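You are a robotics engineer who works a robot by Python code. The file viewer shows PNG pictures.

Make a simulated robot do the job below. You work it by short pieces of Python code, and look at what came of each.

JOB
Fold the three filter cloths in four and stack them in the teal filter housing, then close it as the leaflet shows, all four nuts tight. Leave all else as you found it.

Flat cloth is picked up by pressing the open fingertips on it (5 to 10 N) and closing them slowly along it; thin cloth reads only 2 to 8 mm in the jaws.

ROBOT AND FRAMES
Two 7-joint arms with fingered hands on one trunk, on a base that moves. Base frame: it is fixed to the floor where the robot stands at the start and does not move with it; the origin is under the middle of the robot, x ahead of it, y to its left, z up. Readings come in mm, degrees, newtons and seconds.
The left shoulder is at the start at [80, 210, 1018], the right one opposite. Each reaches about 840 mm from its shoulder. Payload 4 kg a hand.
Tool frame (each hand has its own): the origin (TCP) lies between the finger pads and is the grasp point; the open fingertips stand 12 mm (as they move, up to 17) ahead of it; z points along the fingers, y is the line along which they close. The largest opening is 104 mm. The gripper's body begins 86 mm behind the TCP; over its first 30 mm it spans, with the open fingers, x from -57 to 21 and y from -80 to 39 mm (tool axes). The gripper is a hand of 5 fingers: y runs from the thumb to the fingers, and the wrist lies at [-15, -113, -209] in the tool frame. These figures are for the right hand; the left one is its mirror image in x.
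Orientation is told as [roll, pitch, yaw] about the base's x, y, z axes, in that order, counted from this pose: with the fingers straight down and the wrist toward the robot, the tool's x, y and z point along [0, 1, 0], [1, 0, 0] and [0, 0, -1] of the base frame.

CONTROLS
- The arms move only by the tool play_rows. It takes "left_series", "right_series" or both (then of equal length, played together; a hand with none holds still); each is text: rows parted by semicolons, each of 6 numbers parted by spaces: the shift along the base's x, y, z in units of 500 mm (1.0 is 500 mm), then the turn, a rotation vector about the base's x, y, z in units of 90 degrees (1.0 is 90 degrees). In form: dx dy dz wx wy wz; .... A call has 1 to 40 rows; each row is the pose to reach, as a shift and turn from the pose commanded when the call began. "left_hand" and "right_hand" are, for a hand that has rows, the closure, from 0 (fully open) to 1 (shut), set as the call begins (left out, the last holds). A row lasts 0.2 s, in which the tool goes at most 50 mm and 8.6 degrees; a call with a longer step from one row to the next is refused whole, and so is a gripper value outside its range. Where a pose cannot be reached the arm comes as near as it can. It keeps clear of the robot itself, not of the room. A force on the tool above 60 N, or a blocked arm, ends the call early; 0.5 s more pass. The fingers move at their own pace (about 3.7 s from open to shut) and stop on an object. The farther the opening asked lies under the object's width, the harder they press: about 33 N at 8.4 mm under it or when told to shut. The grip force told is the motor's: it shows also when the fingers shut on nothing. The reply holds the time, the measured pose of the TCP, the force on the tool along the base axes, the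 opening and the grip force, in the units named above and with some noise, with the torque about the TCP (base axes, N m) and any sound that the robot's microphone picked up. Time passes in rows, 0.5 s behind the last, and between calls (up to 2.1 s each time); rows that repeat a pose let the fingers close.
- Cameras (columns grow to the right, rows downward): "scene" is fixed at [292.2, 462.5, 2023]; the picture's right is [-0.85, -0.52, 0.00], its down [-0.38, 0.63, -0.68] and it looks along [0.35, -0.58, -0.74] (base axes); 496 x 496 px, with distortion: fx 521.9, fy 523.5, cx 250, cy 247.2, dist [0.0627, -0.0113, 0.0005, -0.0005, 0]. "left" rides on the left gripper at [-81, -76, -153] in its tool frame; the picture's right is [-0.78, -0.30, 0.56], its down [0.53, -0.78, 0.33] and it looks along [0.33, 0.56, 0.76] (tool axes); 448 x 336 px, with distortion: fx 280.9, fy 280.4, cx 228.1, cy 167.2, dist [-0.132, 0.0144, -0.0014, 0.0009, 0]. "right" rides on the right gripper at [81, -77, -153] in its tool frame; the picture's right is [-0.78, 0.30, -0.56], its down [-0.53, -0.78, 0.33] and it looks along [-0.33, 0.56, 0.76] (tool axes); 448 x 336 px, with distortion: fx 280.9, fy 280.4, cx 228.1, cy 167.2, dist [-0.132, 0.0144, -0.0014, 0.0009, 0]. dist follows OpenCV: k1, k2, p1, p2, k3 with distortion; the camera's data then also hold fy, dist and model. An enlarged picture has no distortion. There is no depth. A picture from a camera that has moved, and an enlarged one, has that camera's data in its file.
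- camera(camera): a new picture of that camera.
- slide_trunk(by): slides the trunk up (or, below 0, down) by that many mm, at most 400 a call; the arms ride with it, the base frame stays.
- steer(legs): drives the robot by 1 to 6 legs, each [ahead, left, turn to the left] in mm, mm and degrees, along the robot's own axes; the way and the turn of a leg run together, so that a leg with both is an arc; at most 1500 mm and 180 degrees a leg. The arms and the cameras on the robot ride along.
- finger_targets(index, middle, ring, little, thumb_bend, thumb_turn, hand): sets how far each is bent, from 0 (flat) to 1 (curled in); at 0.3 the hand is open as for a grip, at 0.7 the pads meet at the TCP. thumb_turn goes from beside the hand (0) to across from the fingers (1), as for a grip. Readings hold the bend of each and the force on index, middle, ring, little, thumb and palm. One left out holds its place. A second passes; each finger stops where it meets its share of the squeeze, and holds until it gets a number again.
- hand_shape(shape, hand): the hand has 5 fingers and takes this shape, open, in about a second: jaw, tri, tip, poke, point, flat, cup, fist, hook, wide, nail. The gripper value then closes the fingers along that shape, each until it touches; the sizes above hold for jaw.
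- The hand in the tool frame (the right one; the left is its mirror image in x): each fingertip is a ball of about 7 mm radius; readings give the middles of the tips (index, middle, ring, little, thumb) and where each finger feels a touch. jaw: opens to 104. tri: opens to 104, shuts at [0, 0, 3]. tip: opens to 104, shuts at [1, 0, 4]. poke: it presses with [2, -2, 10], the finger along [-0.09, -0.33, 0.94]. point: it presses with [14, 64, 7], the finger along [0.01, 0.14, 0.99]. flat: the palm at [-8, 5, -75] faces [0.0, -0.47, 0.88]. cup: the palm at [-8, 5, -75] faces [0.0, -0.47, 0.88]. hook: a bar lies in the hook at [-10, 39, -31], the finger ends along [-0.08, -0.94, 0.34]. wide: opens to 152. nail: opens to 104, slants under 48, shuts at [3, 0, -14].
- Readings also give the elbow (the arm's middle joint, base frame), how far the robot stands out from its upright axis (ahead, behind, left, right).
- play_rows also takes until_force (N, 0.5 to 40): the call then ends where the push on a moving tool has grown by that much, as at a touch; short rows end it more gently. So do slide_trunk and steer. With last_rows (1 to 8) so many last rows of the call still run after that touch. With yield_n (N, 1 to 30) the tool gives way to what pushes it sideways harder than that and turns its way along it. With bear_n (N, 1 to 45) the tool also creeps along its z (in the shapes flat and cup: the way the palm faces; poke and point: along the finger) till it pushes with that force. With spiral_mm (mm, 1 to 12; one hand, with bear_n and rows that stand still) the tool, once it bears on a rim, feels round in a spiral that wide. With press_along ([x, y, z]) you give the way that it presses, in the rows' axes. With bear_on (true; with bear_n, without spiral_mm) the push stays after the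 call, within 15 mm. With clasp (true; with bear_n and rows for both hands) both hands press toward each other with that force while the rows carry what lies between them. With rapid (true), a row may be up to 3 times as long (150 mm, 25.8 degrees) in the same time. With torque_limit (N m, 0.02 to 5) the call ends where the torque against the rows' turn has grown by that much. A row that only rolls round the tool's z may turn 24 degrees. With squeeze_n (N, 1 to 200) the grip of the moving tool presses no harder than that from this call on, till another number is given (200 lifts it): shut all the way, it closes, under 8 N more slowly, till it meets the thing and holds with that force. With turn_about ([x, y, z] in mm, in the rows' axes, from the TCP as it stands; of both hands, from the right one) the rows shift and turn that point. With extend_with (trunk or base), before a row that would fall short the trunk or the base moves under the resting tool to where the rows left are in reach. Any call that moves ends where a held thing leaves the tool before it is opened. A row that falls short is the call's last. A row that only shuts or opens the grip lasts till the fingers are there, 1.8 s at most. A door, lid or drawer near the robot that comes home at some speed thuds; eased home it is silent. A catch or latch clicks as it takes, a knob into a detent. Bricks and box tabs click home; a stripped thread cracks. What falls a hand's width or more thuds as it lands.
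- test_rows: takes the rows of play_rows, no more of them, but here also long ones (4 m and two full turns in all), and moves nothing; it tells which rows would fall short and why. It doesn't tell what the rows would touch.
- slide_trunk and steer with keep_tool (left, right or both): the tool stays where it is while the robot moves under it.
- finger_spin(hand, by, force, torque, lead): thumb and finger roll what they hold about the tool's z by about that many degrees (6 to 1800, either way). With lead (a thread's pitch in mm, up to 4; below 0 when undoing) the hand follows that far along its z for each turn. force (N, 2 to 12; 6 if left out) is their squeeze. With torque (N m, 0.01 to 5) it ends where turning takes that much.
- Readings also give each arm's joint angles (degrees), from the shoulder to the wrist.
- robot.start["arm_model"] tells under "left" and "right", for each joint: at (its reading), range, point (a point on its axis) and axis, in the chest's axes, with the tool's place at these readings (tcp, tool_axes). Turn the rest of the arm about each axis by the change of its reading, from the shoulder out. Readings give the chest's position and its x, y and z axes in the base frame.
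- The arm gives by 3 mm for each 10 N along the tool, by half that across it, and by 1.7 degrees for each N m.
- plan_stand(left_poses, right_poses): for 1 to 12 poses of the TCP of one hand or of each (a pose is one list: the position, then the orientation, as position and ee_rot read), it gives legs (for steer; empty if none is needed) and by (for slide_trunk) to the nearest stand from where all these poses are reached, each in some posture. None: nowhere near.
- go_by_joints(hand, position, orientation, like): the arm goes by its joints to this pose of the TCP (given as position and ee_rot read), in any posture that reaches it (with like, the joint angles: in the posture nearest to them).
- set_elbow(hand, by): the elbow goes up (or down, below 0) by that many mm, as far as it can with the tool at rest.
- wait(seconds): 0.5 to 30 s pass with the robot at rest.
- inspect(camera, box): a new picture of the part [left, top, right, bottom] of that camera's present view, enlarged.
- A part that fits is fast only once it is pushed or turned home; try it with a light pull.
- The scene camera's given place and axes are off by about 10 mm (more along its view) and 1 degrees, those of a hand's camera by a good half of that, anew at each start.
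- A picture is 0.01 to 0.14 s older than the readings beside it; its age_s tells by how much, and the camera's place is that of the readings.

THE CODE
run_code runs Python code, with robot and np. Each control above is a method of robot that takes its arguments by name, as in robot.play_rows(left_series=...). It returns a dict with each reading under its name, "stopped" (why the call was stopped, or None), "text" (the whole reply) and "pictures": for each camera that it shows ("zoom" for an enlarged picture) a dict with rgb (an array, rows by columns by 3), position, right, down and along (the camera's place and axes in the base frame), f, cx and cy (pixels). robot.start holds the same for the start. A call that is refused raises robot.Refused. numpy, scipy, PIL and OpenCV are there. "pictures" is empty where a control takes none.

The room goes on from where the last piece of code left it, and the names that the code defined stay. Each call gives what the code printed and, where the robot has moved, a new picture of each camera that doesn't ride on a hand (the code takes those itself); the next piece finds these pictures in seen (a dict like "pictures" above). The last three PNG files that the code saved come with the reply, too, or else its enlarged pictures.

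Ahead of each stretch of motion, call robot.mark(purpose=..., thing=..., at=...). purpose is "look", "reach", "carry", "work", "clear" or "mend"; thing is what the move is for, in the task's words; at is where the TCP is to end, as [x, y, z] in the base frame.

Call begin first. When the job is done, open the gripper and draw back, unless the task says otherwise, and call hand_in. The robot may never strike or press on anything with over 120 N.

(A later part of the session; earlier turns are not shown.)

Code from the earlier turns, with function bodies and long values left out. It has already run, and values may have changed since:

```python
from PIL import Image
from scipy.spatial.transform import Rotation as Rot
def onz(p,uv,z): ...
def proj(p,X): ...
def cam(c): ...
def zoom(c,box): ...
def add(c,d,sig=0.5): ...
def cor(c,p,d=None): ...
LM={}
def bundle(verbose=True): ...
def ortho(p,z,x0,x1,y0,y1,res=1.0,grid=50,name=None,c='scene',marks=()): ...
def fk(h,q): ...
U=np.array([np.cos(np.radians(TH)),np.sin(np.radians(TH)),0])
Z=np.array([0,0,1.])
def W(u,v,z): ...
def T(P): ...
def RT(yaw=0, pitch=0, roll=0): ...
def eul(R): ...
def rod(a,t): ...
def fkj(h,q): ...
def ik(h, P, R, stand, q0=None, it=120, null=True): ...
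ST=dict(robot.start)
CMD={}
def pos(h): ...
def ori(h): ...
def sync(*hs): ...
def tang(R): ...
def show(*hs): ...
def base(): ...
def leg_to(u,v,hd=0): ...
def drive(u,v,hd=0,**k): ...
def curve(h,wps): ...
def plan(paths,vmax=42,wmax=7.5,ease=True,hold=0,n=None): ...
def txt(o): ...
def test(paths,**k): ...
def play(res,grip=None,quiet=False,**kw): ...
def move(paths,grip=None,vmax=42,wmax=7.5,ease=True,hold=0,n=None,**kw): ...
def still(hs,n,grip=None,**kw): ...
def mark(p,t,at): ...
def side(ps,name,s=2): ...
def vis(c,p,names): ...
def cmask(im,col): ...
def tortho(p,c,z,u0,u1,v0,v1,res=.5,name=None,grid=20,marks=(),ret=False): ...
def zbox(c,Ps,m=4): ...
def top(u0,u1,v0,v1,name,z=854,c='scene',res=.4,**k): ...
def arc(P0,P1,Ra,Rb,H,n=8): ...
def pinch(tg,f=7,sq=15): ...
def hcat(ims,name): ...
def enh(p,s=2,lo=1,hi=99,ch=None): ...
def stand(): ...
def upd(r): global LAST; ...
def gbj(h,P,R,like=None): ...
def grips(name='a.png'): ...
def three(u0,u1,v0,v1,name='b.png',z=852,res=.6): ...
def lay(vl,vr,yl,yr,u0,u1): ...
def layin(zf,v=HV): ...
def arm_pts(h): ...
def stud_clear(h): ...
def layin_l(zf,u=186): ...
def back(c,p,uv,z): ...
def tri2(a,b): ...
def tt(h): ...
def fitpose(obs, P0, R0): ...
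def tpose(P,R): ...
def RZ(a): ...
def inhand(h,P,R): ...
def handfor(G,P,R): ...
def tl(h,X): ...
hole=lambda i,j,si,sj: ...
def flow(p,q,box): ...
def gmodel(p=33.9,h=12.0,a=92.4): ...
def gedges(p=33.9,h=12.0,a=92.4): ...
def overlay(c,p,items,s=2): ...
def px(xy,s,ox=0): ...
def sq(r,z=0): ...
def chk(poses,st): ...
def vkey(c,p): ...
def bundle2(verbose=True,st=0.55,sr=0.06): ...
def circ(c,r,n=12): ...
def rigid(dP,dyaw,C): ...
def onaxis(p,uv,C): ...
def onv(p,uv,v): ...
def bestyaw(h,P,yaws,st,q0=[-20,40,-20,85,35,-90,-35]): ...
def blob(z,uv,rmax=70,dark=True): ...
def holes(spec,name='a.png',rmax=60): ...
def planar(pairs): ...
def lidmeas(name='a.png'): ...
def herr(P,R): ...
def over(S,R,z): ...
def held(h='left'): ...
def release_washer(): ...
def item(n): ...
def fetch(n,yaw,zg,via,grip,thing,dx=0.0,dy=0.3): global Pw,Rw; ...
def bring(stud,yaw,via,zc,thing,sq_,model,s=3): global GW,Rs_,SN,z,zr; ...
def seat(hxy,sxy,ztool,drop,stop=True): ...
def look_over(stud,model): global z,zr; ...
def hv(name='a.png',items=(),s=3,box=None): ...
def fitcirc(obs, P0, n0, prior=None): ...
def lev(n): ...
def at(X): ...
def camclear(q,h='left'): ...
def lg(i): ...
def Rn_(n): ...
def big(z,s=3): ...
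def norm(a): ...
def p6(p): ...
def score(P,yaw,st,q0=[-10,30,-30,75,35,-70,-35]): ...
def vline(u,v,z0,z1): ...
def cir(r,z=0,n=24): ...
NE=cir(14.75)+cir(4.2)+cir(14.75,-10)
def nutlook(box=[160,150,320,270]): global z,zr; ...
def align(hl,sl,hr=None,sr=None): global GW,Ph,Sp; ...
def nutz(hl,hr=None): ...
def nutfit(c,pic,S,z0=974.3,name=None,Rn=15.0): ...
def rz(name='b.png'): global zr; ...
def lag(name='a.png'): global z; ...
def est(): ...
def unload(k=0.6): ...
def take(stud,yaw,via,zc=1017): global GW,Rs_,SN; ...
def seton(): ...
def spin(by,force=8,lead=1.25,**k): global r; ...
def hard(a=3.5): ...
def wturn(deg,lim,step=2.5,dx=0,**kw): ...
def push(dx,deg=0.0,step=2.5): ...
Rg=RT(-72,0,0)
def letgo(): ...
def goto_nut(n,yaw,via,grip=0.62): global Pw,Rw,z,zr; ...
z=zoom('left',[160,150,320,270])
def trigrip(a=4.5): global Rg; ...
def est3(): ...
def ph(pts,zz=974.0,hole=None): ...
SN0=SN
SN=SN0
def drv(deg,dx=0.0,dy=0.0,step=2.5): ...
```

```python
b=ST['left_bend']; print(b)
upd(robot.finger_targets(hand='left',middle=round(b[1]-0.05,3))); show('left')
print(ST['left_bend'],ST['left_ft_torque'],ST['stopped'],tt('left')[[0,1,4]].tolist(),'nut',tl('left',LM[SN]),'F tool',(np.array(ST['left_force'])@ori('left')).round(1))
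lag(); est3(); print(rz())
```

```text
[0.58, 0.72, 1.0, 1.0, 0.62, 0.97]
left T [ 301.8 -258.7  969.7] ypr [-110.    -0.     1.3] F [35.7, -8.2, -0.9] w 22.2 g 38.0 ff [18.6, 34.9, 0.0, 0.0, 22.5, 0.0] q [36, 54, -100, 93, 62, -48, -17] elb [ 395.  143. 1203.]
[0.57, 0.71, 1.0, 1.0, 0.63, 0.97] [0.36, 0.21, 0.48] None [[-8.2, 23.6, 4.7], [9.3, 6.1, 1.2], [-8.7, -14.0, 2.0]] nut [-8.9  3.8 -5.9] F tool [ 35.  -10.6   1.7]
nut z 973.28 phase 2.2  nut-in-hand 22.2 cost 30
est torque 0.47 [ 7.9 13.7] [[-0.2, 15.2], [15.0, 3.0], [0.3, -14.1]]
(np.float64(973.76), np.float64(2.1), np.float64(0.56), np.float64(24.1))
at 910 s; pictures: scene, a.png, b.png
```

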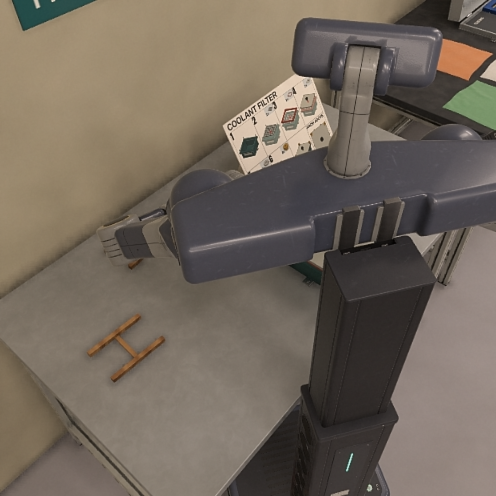

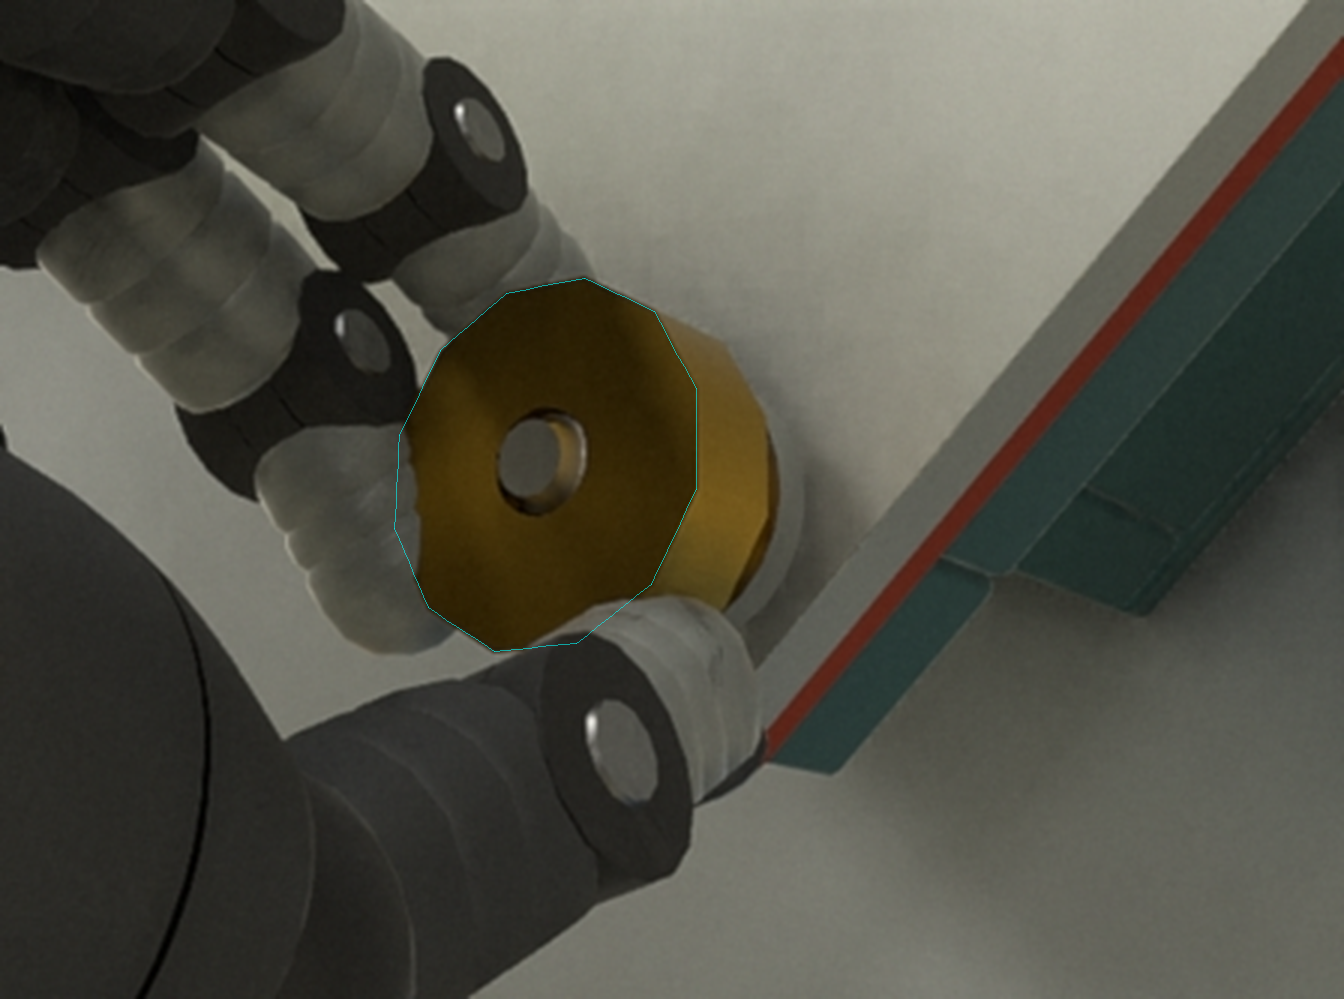

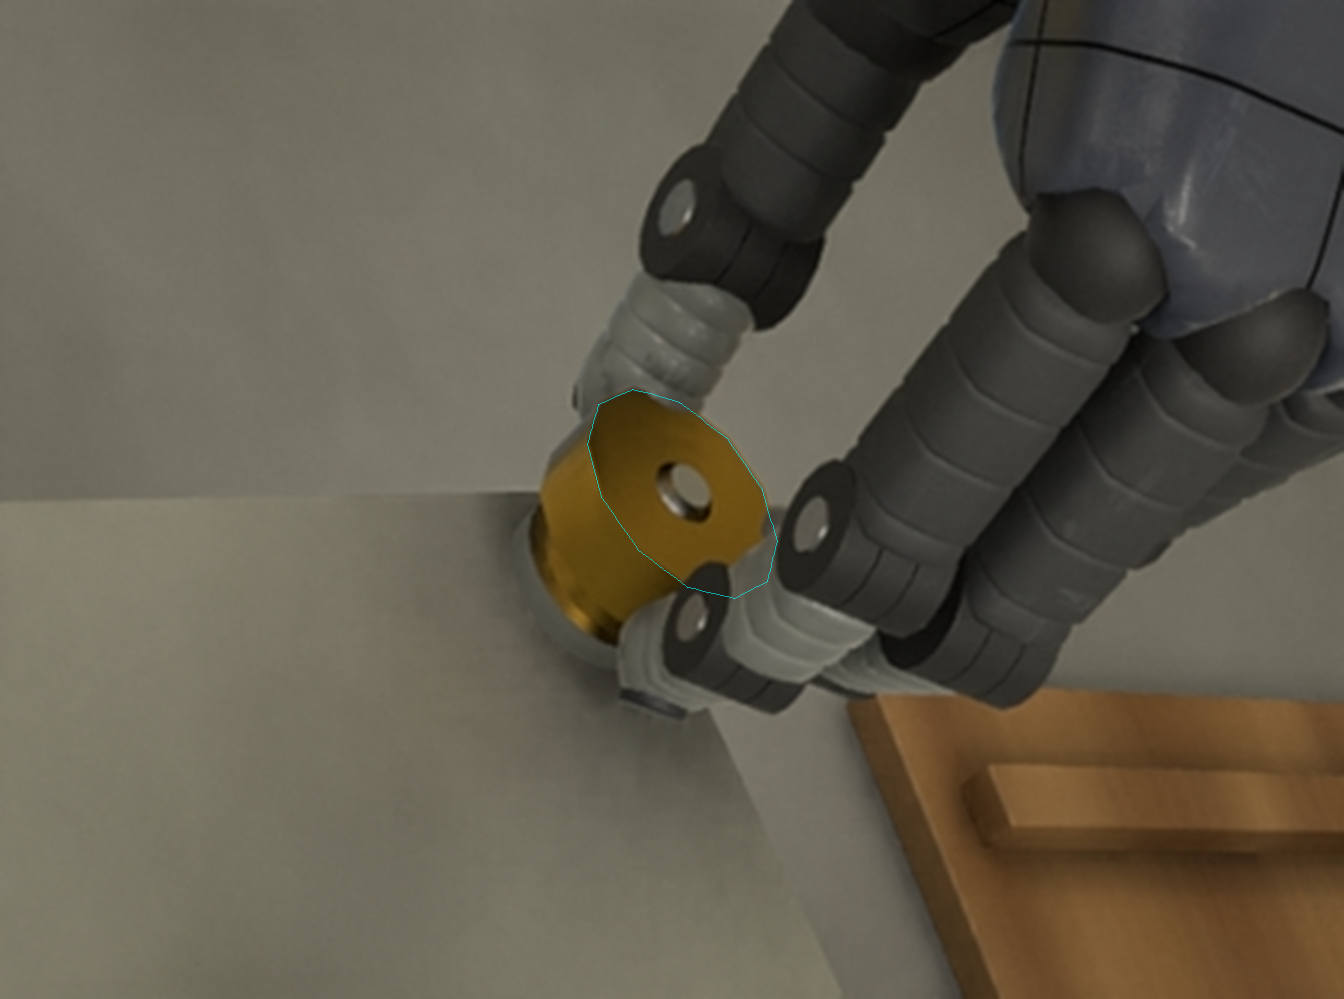

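```python
upd(robot.finger_targets(hand='left',middle=0.635)); show('left')
print(ST['left_bend'],ST['left_ft_torque'],ST['stopped'],tt('left')[[0,1,4]].tolist(),'nut',tl('left',LM[SN]),'F tool',(np.array(ST['left_force'])@ori('left')).round(1))
lag(); est3(); print(rz(None))
```

```text
left T [ 302.2 -257.2  968. ] ypr [-1.098e+02 -1.000e-01  1.000e+00] F [36.4, -5.2, 1.3] w 22.2 g 41.9 ff [20.1, 42.6, 0.1, 0.1, 22.9, 0.1] q [36, 54, -100, 93, 63, -48, -17] elb [ 394.  142. 1203.]
[0.56, 0.71, 1.0, 1.0, 0.63, 0.98] [0.46, 0.25, 0.46] None [[-8.0, 23.7, 4.6], [9.9, 8.7, -0.1], [-8.3, -13.1, 0.6]] nut [-8.8  5.2 -7.6] F tool [ 34.2 -13.5  -0.7]
nut z 308.62 phase 28.4  nut-in-hand 18.2 cost 22
est torque 0.44 [-3.1 20.6] [[0.0, 16.0], [14.7, 3.9], [2.1, -13.8]]
(np.float64(973.82), np.float64(28.2), np.float64(0.57), np.float64(21.6))
at 911 s; pictures: scene, a.png
```

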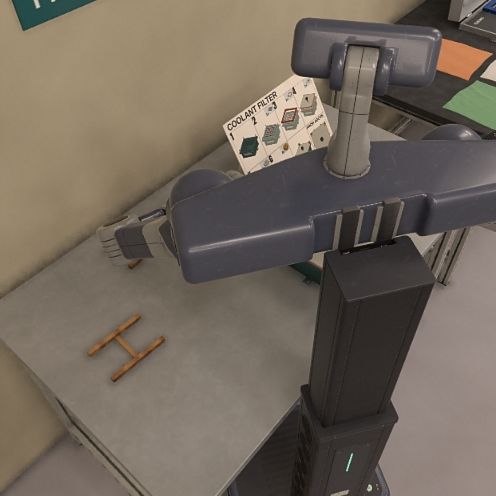

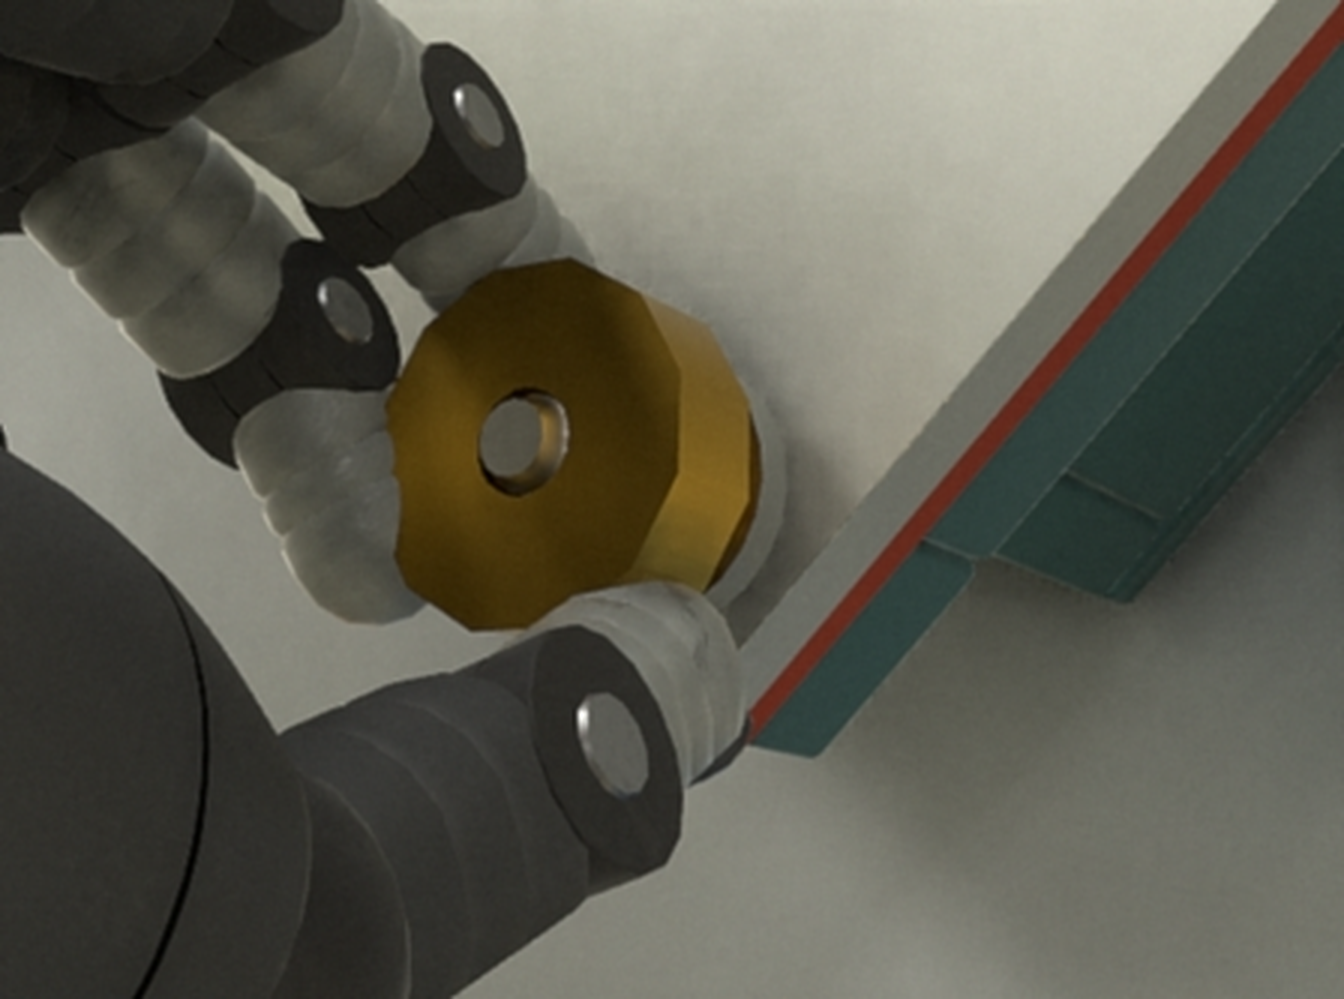

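```python
def tipgrip(yaw,a=5.5,rise=True):
    global Rg
    Rg=RT(yaw,0,0); Pg=LM[SN]-Rg@np.array([-a,0.8,0]); Pg[2]=970.8
    mark('work','nut',Pg)
    move({'left':[(Pg+Z*22,Rg),(Pg+Z*8,Rg),(Pg,Rg)]},grip=0.60,vmax=9,wmax=8,hold=1,quiet=True)
    sync('left'); print('open',ST['left_gripper_width'],'nut',tl('left',LM[SN]))
    if np.linalg.norm((pos('left')-Pg))>1.5: move({'left':[(Pg,Rg)]},n=1,ease=False,quiet=True)
    still(['left'],5,grip=1.0,squeeze_n=24); print(tt('left')[[0,4]].tolist(),ST.get('left_touch'),'nut',tl('left',LM[SN])); return lag(None)
letgo()
l0=tipgrip(-62)
drv(8,-5); lag(); est()
```

```text
left T [ 304.  -256.9  969.4] ypr [-1.115e+02 -1.000e-01  0.000e+00] F [3.3, -0.8, -0.4] w 23.8 g 10.5 ff [7.4, 6.5, 0.1, 0.1, 7.7, 0.1] q [36, 55, -99, 91, 69, -48, -23] elb [ 396.  142. 1206.]
left T [ 302.7 -256.9  998.1] ypr [-1.119e+02 -1.000e-01 -1.000e-01] F [1.0, -2.0, -0.3] w 52.4 g 0.1 ff [0.0, 0.0, 0.0, 0.0, 0.1, 0.1] q [36, 58, -97, 94, 70, -51, -21] elb [ 403.  142. 1216.]
nut z 972.97 phase 0.7  nut-in-hand 22.6 cost 3
open 41.5 nut [-6.1  0.9 -4.9]
left T [ 299.4 -255.3  970.1] ypr [-62.   -0.1   0.2] F [3.1, -1.8, 0.9] w 19.3 g 24.4 ff [20.9, 0.1, 0.0, 0.0, 19.4, 0.0] q [36, 38, -98, 103, 12, -67, 44] elb [ 334.  141. 1138.]
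[[-0.3, 17.0, 3.5], [2.5, -14.1, 2.0]] [[-1.3, 12.2, 2.8], None, None, None, [0.4, -10.6, 2.5]] nut [-8.3 -0.2 -5.3]
nut z 973.94 phase 2.0  nut-in-hand 4.0 cost 6
left T [ 300.1 -255.3  970.1] ypr [-69.4  -0.    0.6] F [10.3, 1.3, 0.1] w 19.1 g 24.6 ff [20.7, 0.0, 0.1, 0.0, 21.1, 0.1] q [37, 41, -100, 102, 18, -63, 38] elb [ 346.  145. 1148.]
torque [0.3, -0.1, 0.16] -> [0.35, -0.15, 0.07] None []
[[-0.3, 17.0, 3.5], [7.7, -2.7, -59.5], [0.2, -14.3, 2.4]] nut [-8.9  0.7 -5.4] F tool [10.4  0.7  0. ]
nut z 973.67 phase 1.9  nut-in-hand 11.3 cost 7
est torque -0.05 [ -4.4 -21.8] [-6.  21.2]
at 922 s; pictures: scene, a.png
```

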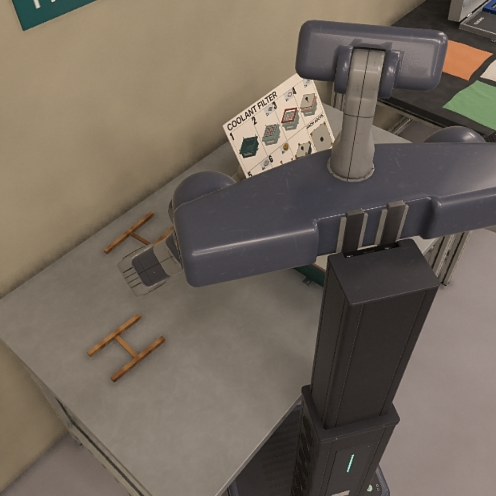

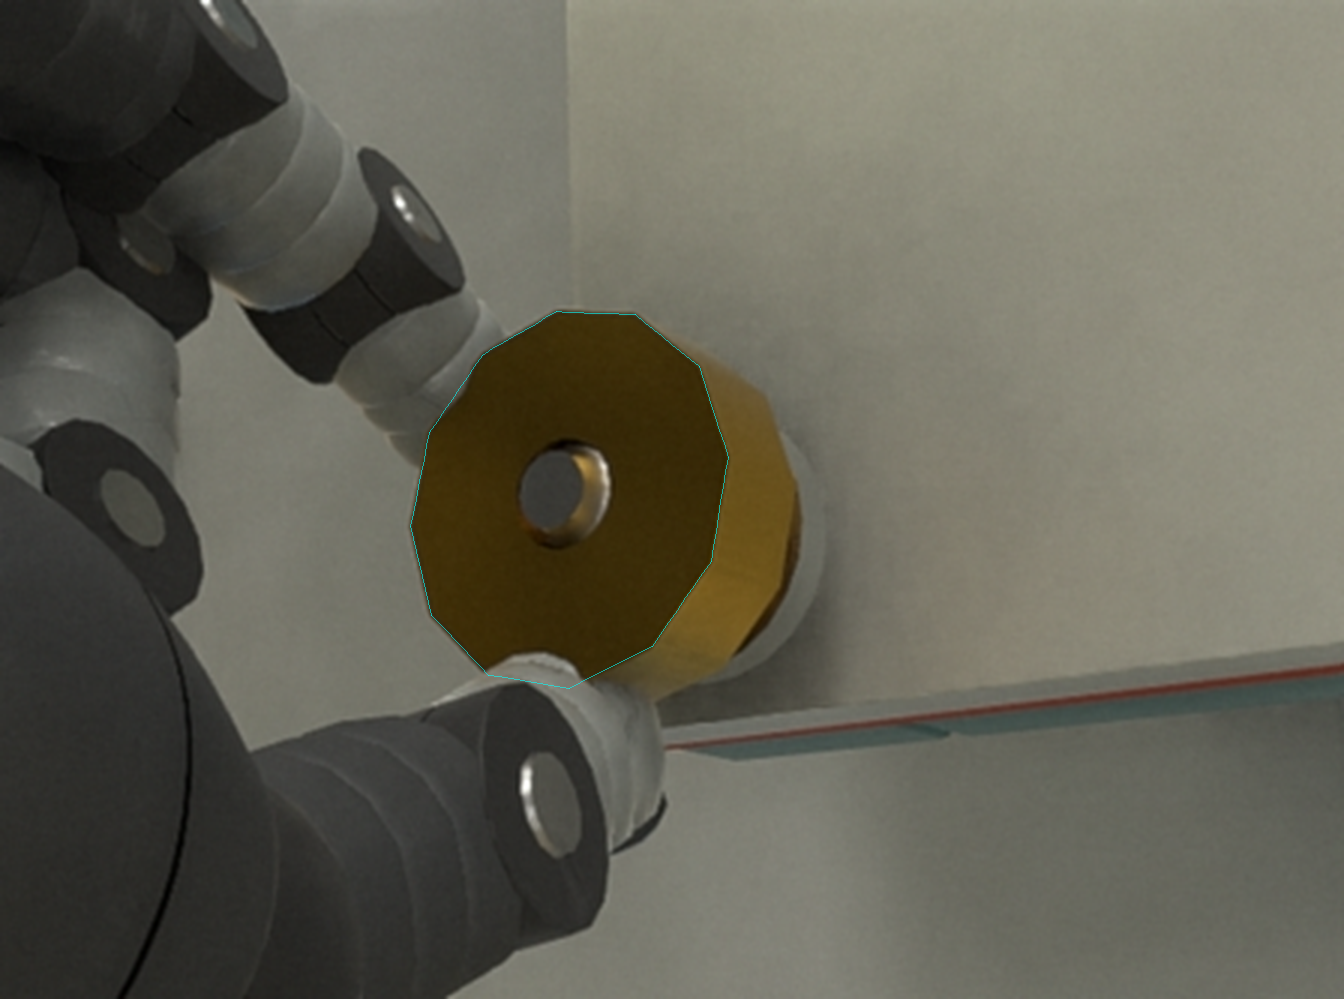

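```python
drv(12,-4); lag(None); est()
if not ST['stopped']:
    still(['left'],1,squeeze_n=200,quiet=True)
    drv(8,-4); lag(); est()
```

```text
left T [ 301.5 -255.7  970.1] ypr [-80.8  -0.    1.1] F [16.6, -0.4, 1.0] w 18.9 g 24.2 ff [24.7, 0.1, 0.1, 0.0, 20.1, 0.0] q [38, 47, -102, 101, 28, -56, 27] elb [ 368.  149. 1171.]
torque [0.35, -0.15, 0.07] -> [0.53, -0.09, 0.39] None []
[[-0.3, 17.0, 3.5], [7.7, -2.7, -59.5], [-2.4, -13.9, 2.5]] nut [-9.8  1.9 -5.5] F tool [16.6  0.2 -0.7]
nut z 973.48 phase 1.2  nut-in-hand 22.0 cost 12
est torque 0.05 [-13.5 -20.7] [-3.1 20.5]
left T [ 302.6 -255.9  969.9] ypr [-88.3   0.    1.2] F [23.0, -1.9, 0.3] w 18.1 g 32.9 ff [35.9, 0.0, 0.0, 0.1, 26.7, 0.1] q [38, 50, -103, 100, 37, -51, 18] elb [ 382.  149. 1187.]
torque [0.52, -0.12, 0.43] -> [0.17, -0.03, 0.43] None []
[[-0.3, 17.0, 3.5], [7.7, -2.7, -59.5], [-2.8, -13.3, 1.7]] nut [-10.5   2.9  -5.7] F tool [23.  -1.4  0.2]
nut z 973.39 phase 29.9  nut-in-hand 28.2 cost 15
est torque 0.18 [-21.8 -28.5] [-1.2 29.8]
at 925 s; pictures: scene, a.png
```

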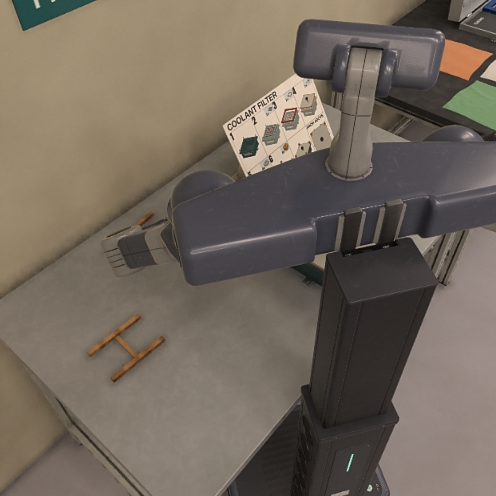

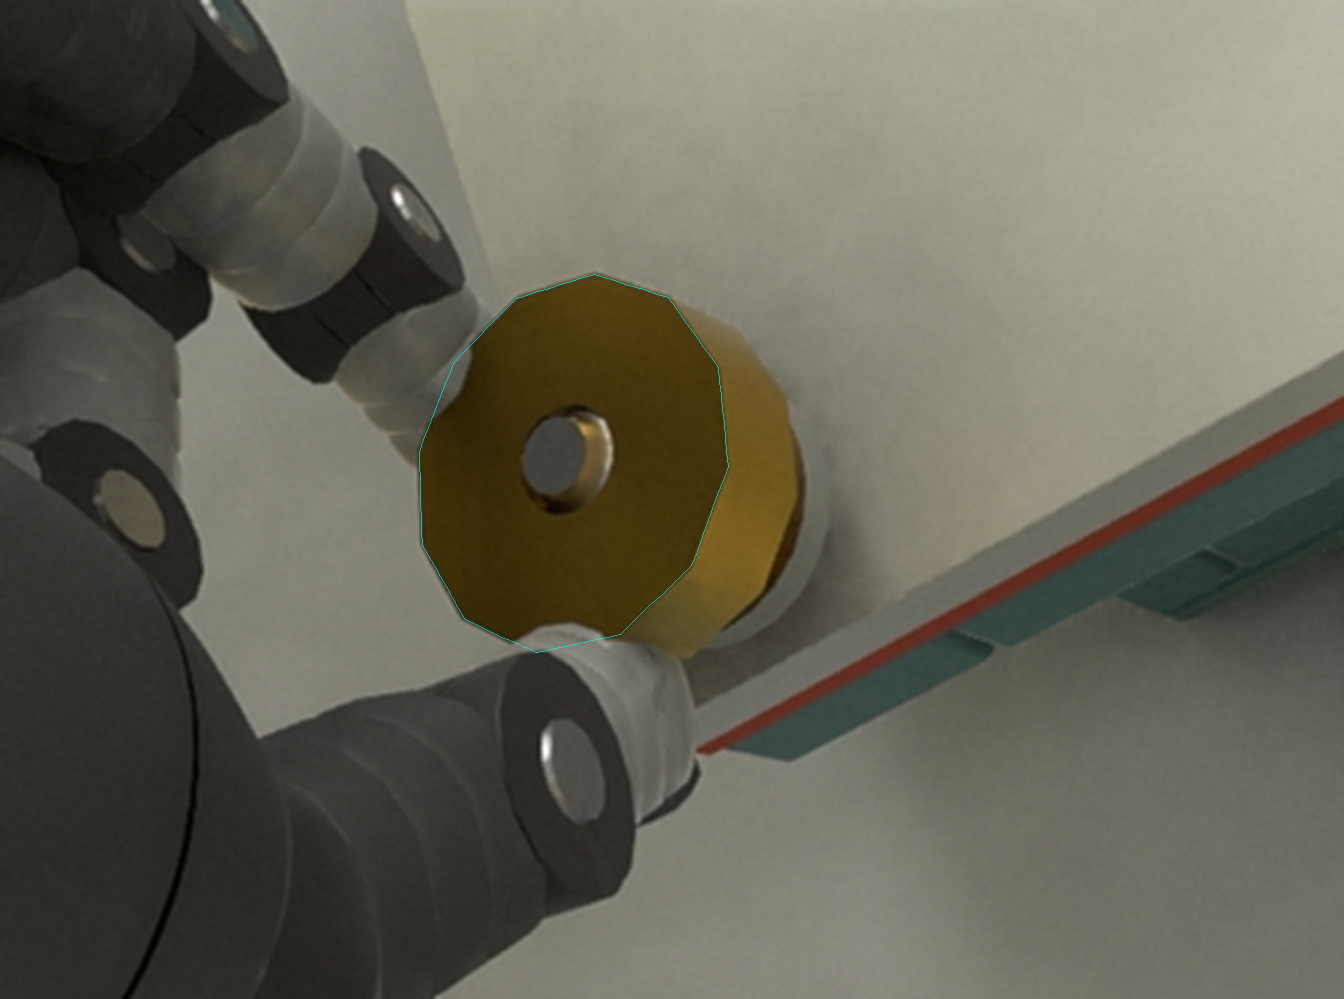

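```python
drv(9,-7); lag(); est()
```

```text
left T [ 303.2 -255.9  969.8] ypr [-96.7   0.1   1.7] F [32.5, -7.0, 2.4] w 18.4 g 32.6 ff [43.8, 0.0, 0.0, 0.0, 27.3, 0.1] q [38, 54, -104, 98, 46, -47, 8] elb [ 395.  149. 1204.]
torque [0.17, -0.03, 0.43] -> [0.1, -0.23, 0.74] None []
[[0.1, 18.4, 3.6], [7.7, -2.7, -59.5], [-4.7, -13.4, 2.5]] nut [-10.5   4.5  -5.9] F tool [33.2 -2.5 -1.4]
nut z 973.33 phase 26.7  nut-in-hand 3.4 cost 16
est torque 0.35 [-35.  -28.5] [ 1.8 31. ]
at 926 s; pictures: scene, a.png
```

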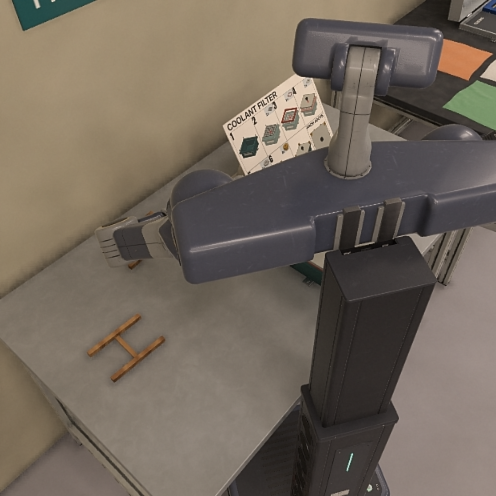

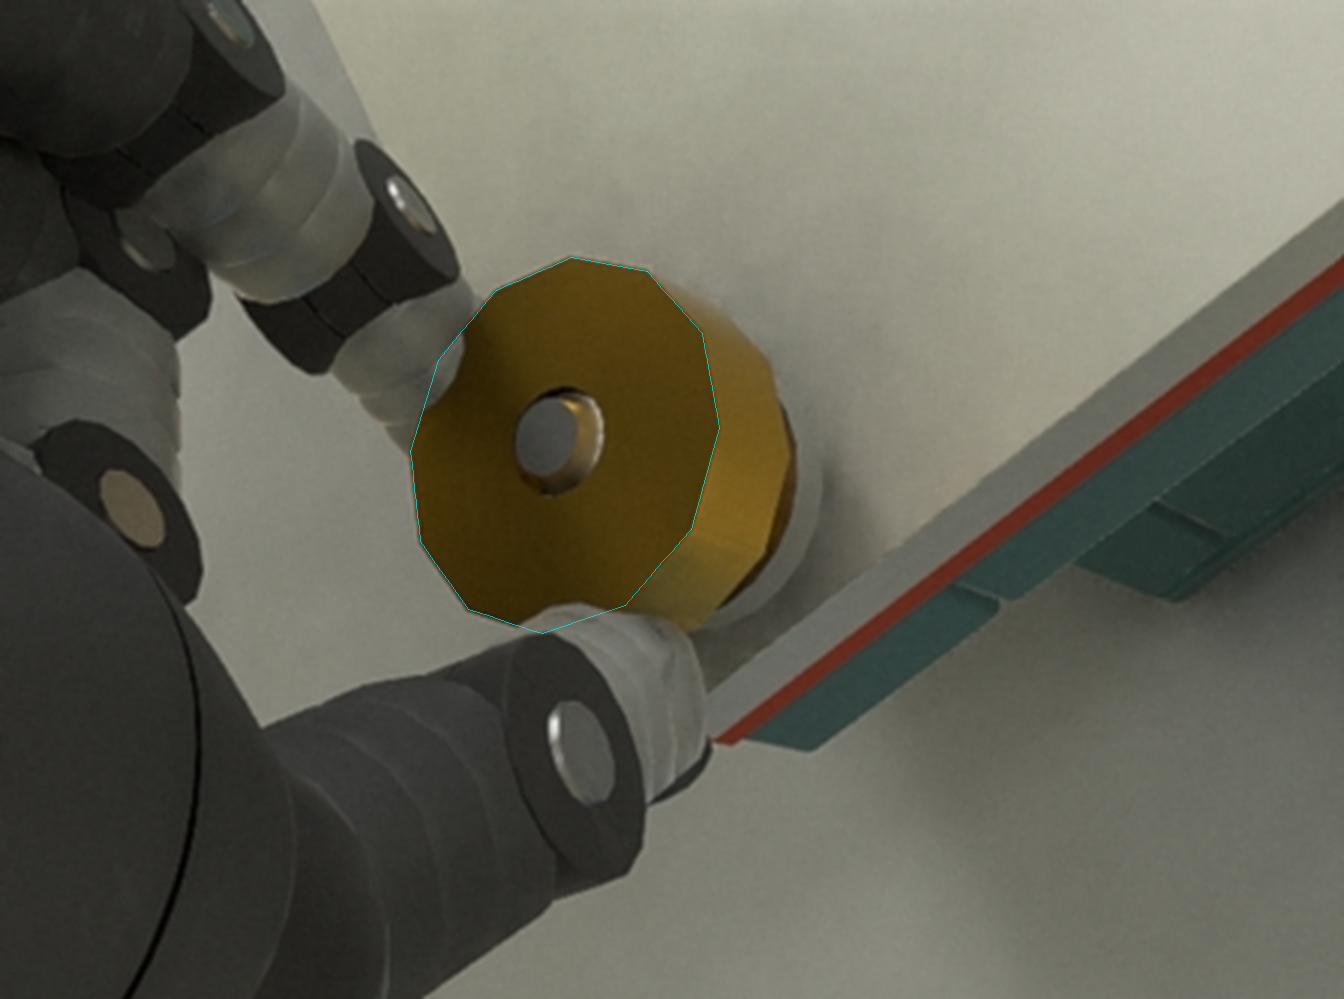

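```python
drv(8,-1,4); lag(); est()
```

```text
left T [ 304.3 -257.4  969.8] ypr [-104.5   -0.     1.6] F [37.3, -7.2, 2.2] w 18.4 g 33.3 ff [46.4, 0.0, 0.0, 0.1, 29.4, 0.1] q [36, 58, -104, 96, 57, -44, -4] elb [ 406.  142. 1220.]
torque [0.1, -0.23, 0.74] -> [0.0, -0.05, 0.6] None []
[[0.1, 18.4, 3.6], [7.7, -2.7, -59.5], [-7.1, -13.1, 1.5]] nut [-11.3   4.7  -5.9] F tool [37.  -8.8 -1.2]
nut z 973.12 phase 27.4  nut-in-hand 11.9 cost 17
est torque 0.52 [-43.8 -24.6] [ 6.8 33.3]
at 927 s; pictures: scene, a.png
```

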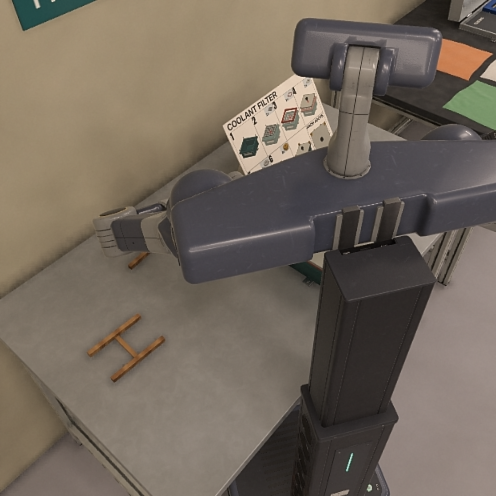

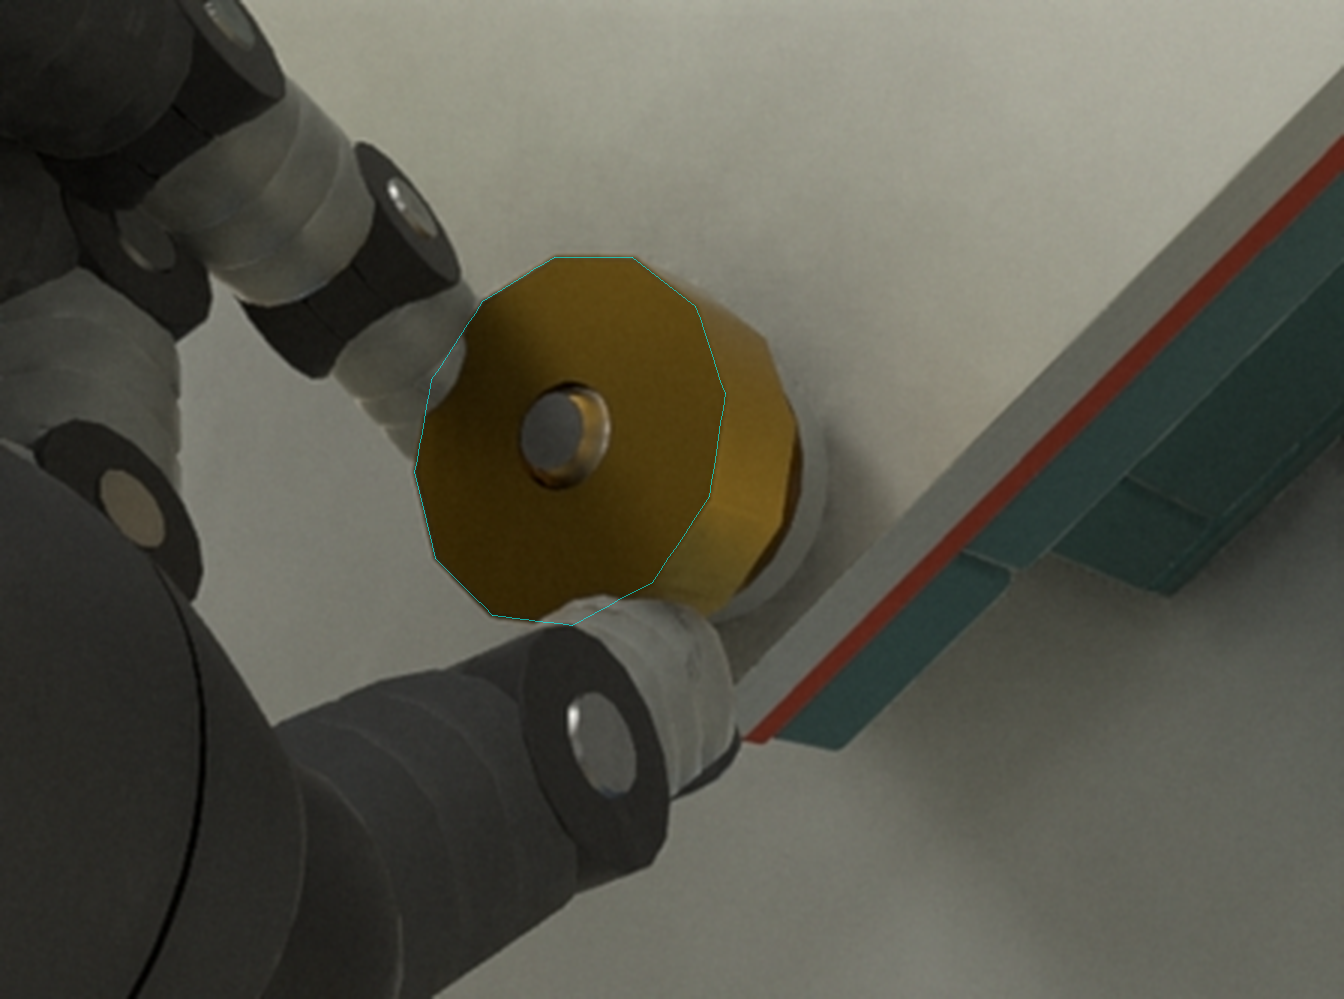

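```python
def letgo2(n_=None):
    mark('clear','nut',pos('left')+Z*30)
    d=(pos('left')-CMD['left'][0])*[1,1,0]*0.85; n=max(1,int(np.ceil(np.linalg.norm(d)/7)))
    play({'left':np.array([np.concatenate([d*(i+1)/n,[0,0,0]]) for i in range(n)])},squeeze_n=12)
    play({'left':np.array([[0,0,z_,0,0,0] for z_ in (0,0,5,16,28)],float)},grip=0.6,squeeze_n=7)
    lag(None); sync('left')
letgo2(); print(rz())
Pw=LM['n4'].copy(); Pw[2]=875.4; Rw=RT(-42,0,0); Pg=Pw.copy(); Pg[2]=873.8
mark('reach','nut',Pg)
move({'left':[(W(420,-262,1025),RT(-75,0,0)),(Pg+Z*150-U*28,Rw)]},grip=0.62)
upd(robot.slide_trunk(by=-80)); sync(); print(ST['stopped'],base()); show()
move({'left':[(Pg+Z*27,Rw)]},vmax=20,hold=1)
z=hv('a.png',[(Pw,RZ(0),NE,(0,255,255,110))],3,[160,150,320,270])
pr=cam('right'); Image.fromarray(pr['rgb']).resize((896,672),Image.LANCZOS).save('c.png')
```

```text
left T [ 306.1 -259.7  970.2] ypr [-1.063e+02 -1.000e-01  5.000e-01] F [9.7, -8.0, -1.0] w 19.3 g 11.8 ff [12.9, 0.1, 0.1, 0.0, 5.9, 0.0] q [35, 60, -105, 93, 64, -42, -10] elb [ 411.  138. 1229.]
left T [ 299.9 -257.5  998.7] ypr [-1.069e+02 -1.000e-01  0.000e+00] F [-0.3, -1.3, -1.0] w 40.9 g 0.1 ff [0.0, 0.1, 0.0, 0.0, 0.0, 0.0] q [35, 62, -102, 96, 67, -46, -9] elb [ 417.  139. 1240.]
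nut z 972.90 phase 27.1  nut-in-hand 14.0 cost 1
(np.float64(973.91), np.float64(26.2), np.float64(0.36), np.float64(3.0))
left T [ 623.7 -292.7 1023.4] ypr [-42.1   0.1   0.2] F [-1.4, -1.0, -0.4] w 38.2 g 0.0 ff [0.1, 0.0, 0.0, 0.0, 0.0, 0.0] q [21, 69, -82, 49, 52, -48, 27] elb [ 426.   70. 1265.]
None (array([-34.6, -10.9]), -34.6, 1294.7)
left T [ 624.  -291.9  944.8] ypr [-42.2   0.2   0.3] F [0.6, -1.2, -0.6] w 38.2 g 0.1 ff [0.0, 0.0, 0.0, 0.0, 0.0, 0.0] q [21, 69, -82, 49, 53, -48, 28] elb [ 426.   71. 1187.]
right T [ -62.2 -522.4 1089.6] ypr [40.3 -0.4 -0. ] F [0.3, -2.8, 0.9] w 38.2 g 0.1 ff [0.0, 0.0, 0.0, 0.1, 0.0, 0.0] q [107, 70, -69, 95, 109, -109, -80] elb [-318. -391. 1185.]
left T [ 651.3 -292.5  899.5] ypr [-41.7  -0.   -0.2] F [0.1, -1.2, 0.8] w 38.2 g 0.1 ff [0.0, 0.0, 0.0, 0.0, 0.0, 0.0] q [15, 67, -79, 33, 58, -40, 17] elb [ 413.   42. 1172.]
at 937 s; pictures: scene, b.png, a.png, c.png
```

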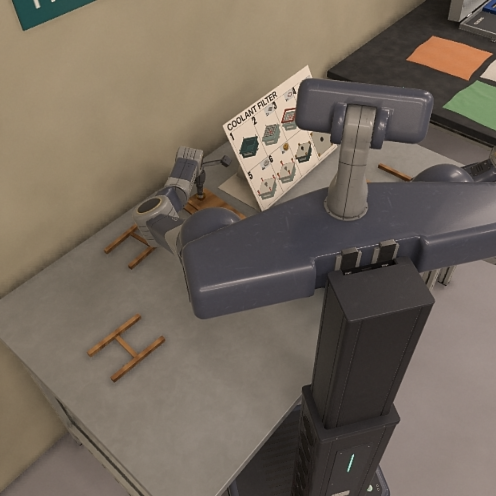

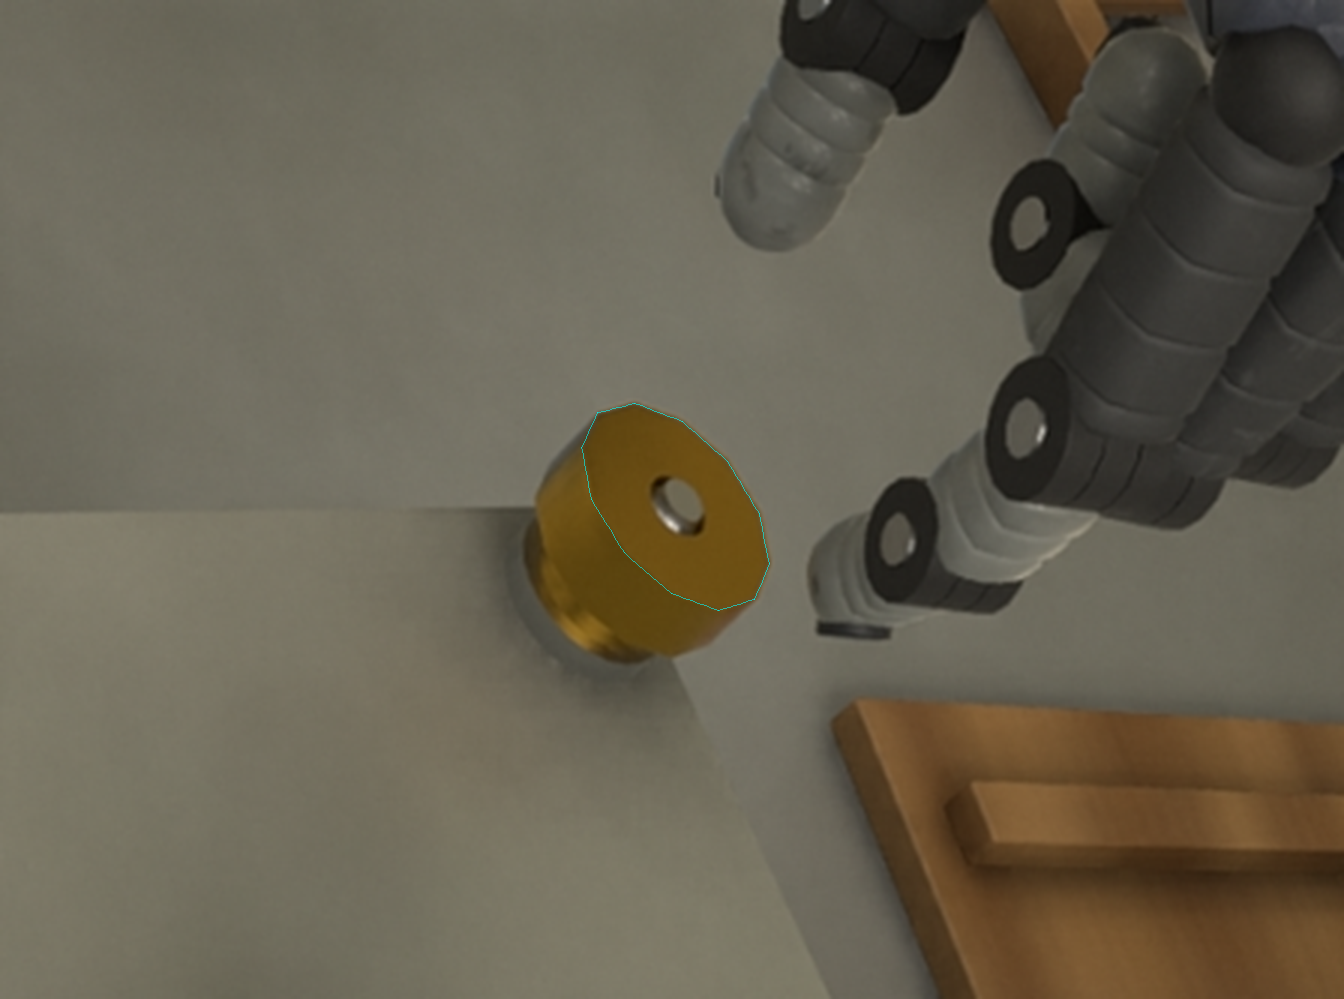

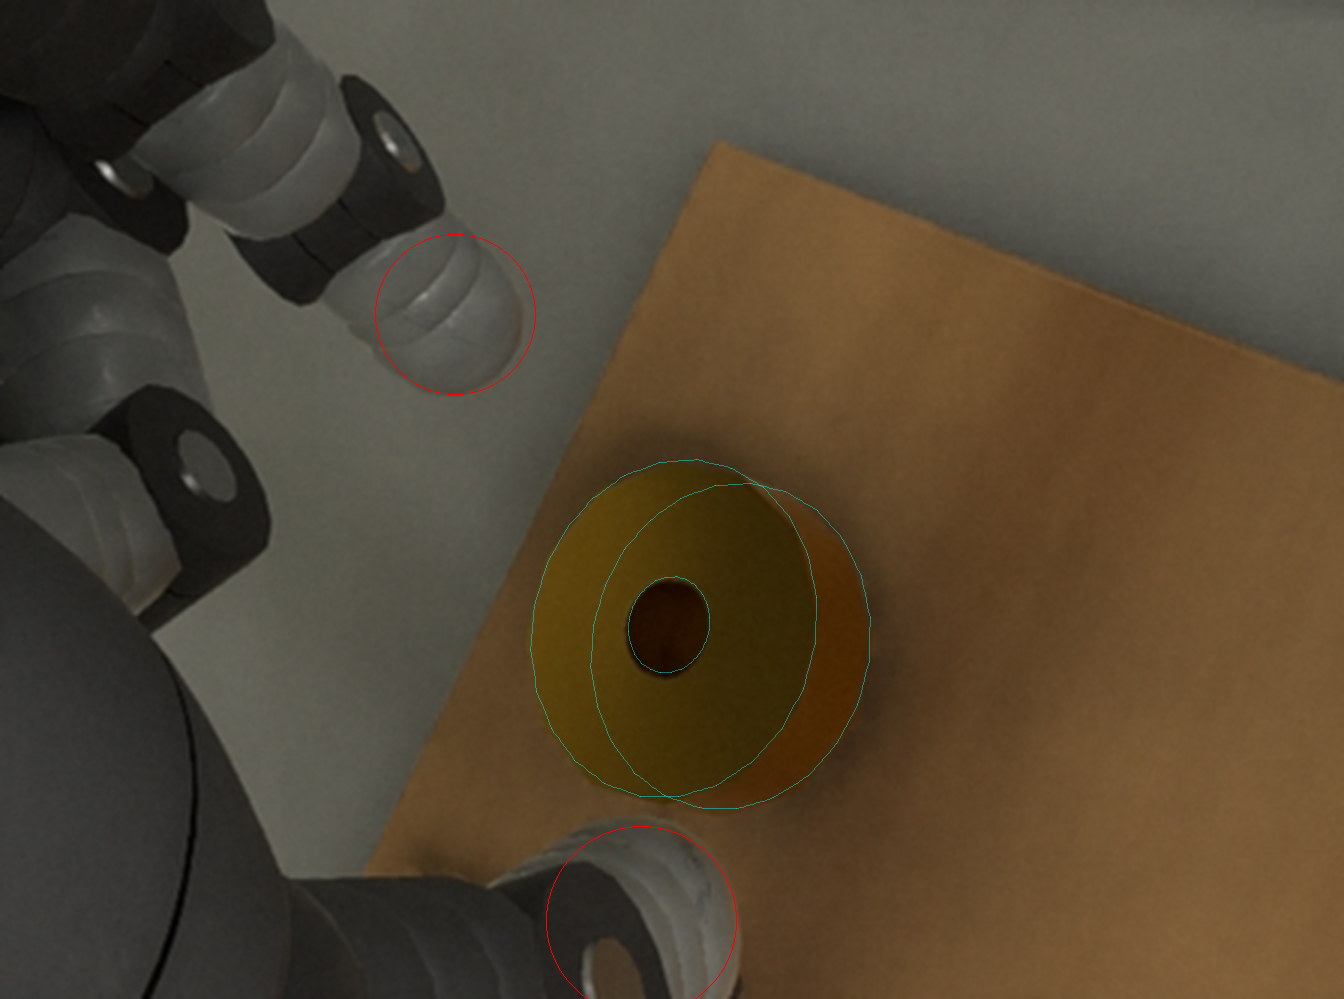

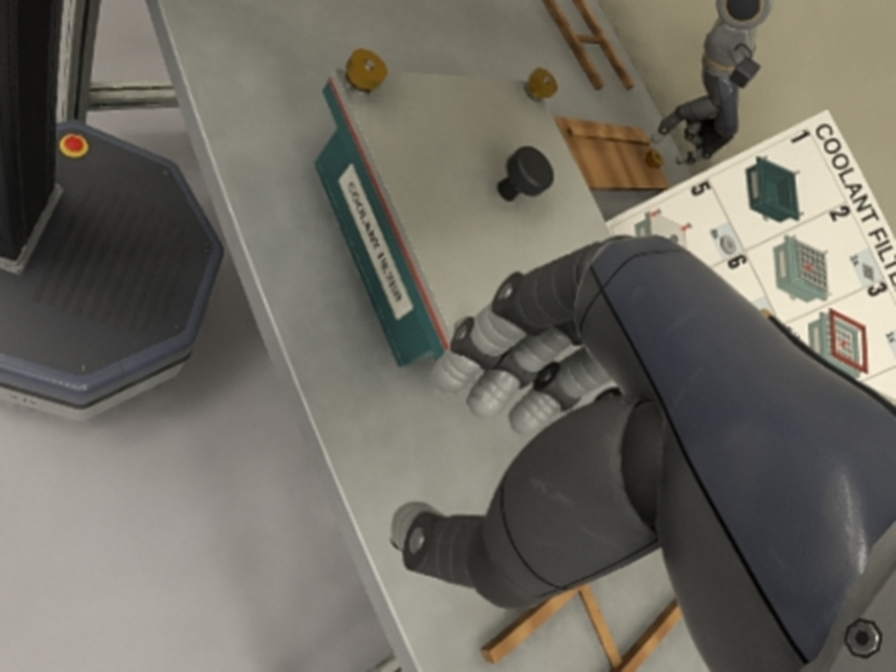

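```python
import inspect as _i
show()
```

```text
left T [ 651.3 -292.5  899.5] ypr [-41.7  -0.   -0.2] F [0.1, -1.2, 0.8] w 38.2 g 0.1 ff [0.0, 0.0, 0.0, 0.0, 0.0, 0.0] q [15, 67, -79, 33, 58, -40, 17] elb [ 413.   42. 1172.]
right T [ -62.3 -522.1 1089.2] ypr [40.3 -0.3  0. ] F [0.1, -2.8, 1.1] w 38.2 g 0.0 ff [0.0, 0.0, 0.0, 0.0, 0.0, 0.0] q [107, 70, -69, 95, 109, -109, -80] elb [-319. -391. 1185.]
at 937 s; pictures: none, as the robot has not moved
```

```python
print(T(Pw), tang(Rw), tl('left',Pw))
via=[(W(600,-285,965),RT(-44,0,0)),(W(430,-300,1030),RT(-55,0,0)),(W(200,-400,1035),RT(-75,0,0)),(W(100,-460,1029),RT(-84,0,0))]
z=zoom('left',[120,110,360,290]); 
print(proj(cor('left',z),Pw))
cam('scene')
from PIL import Image
Image.fromarray(z['rgb']).save('a.png')
Image.fromarray(cam('scene')['rgb']).resize((992,992)).save('b.png')
```

```text
[ 651.45386179 -292.1993107   875.4       ] [-42.  -0.   0.] [ 0.4 -0.1 24.1]
[[221.92297875 208.70716424]]
at 937 s; pictures: a.png, b.png
```

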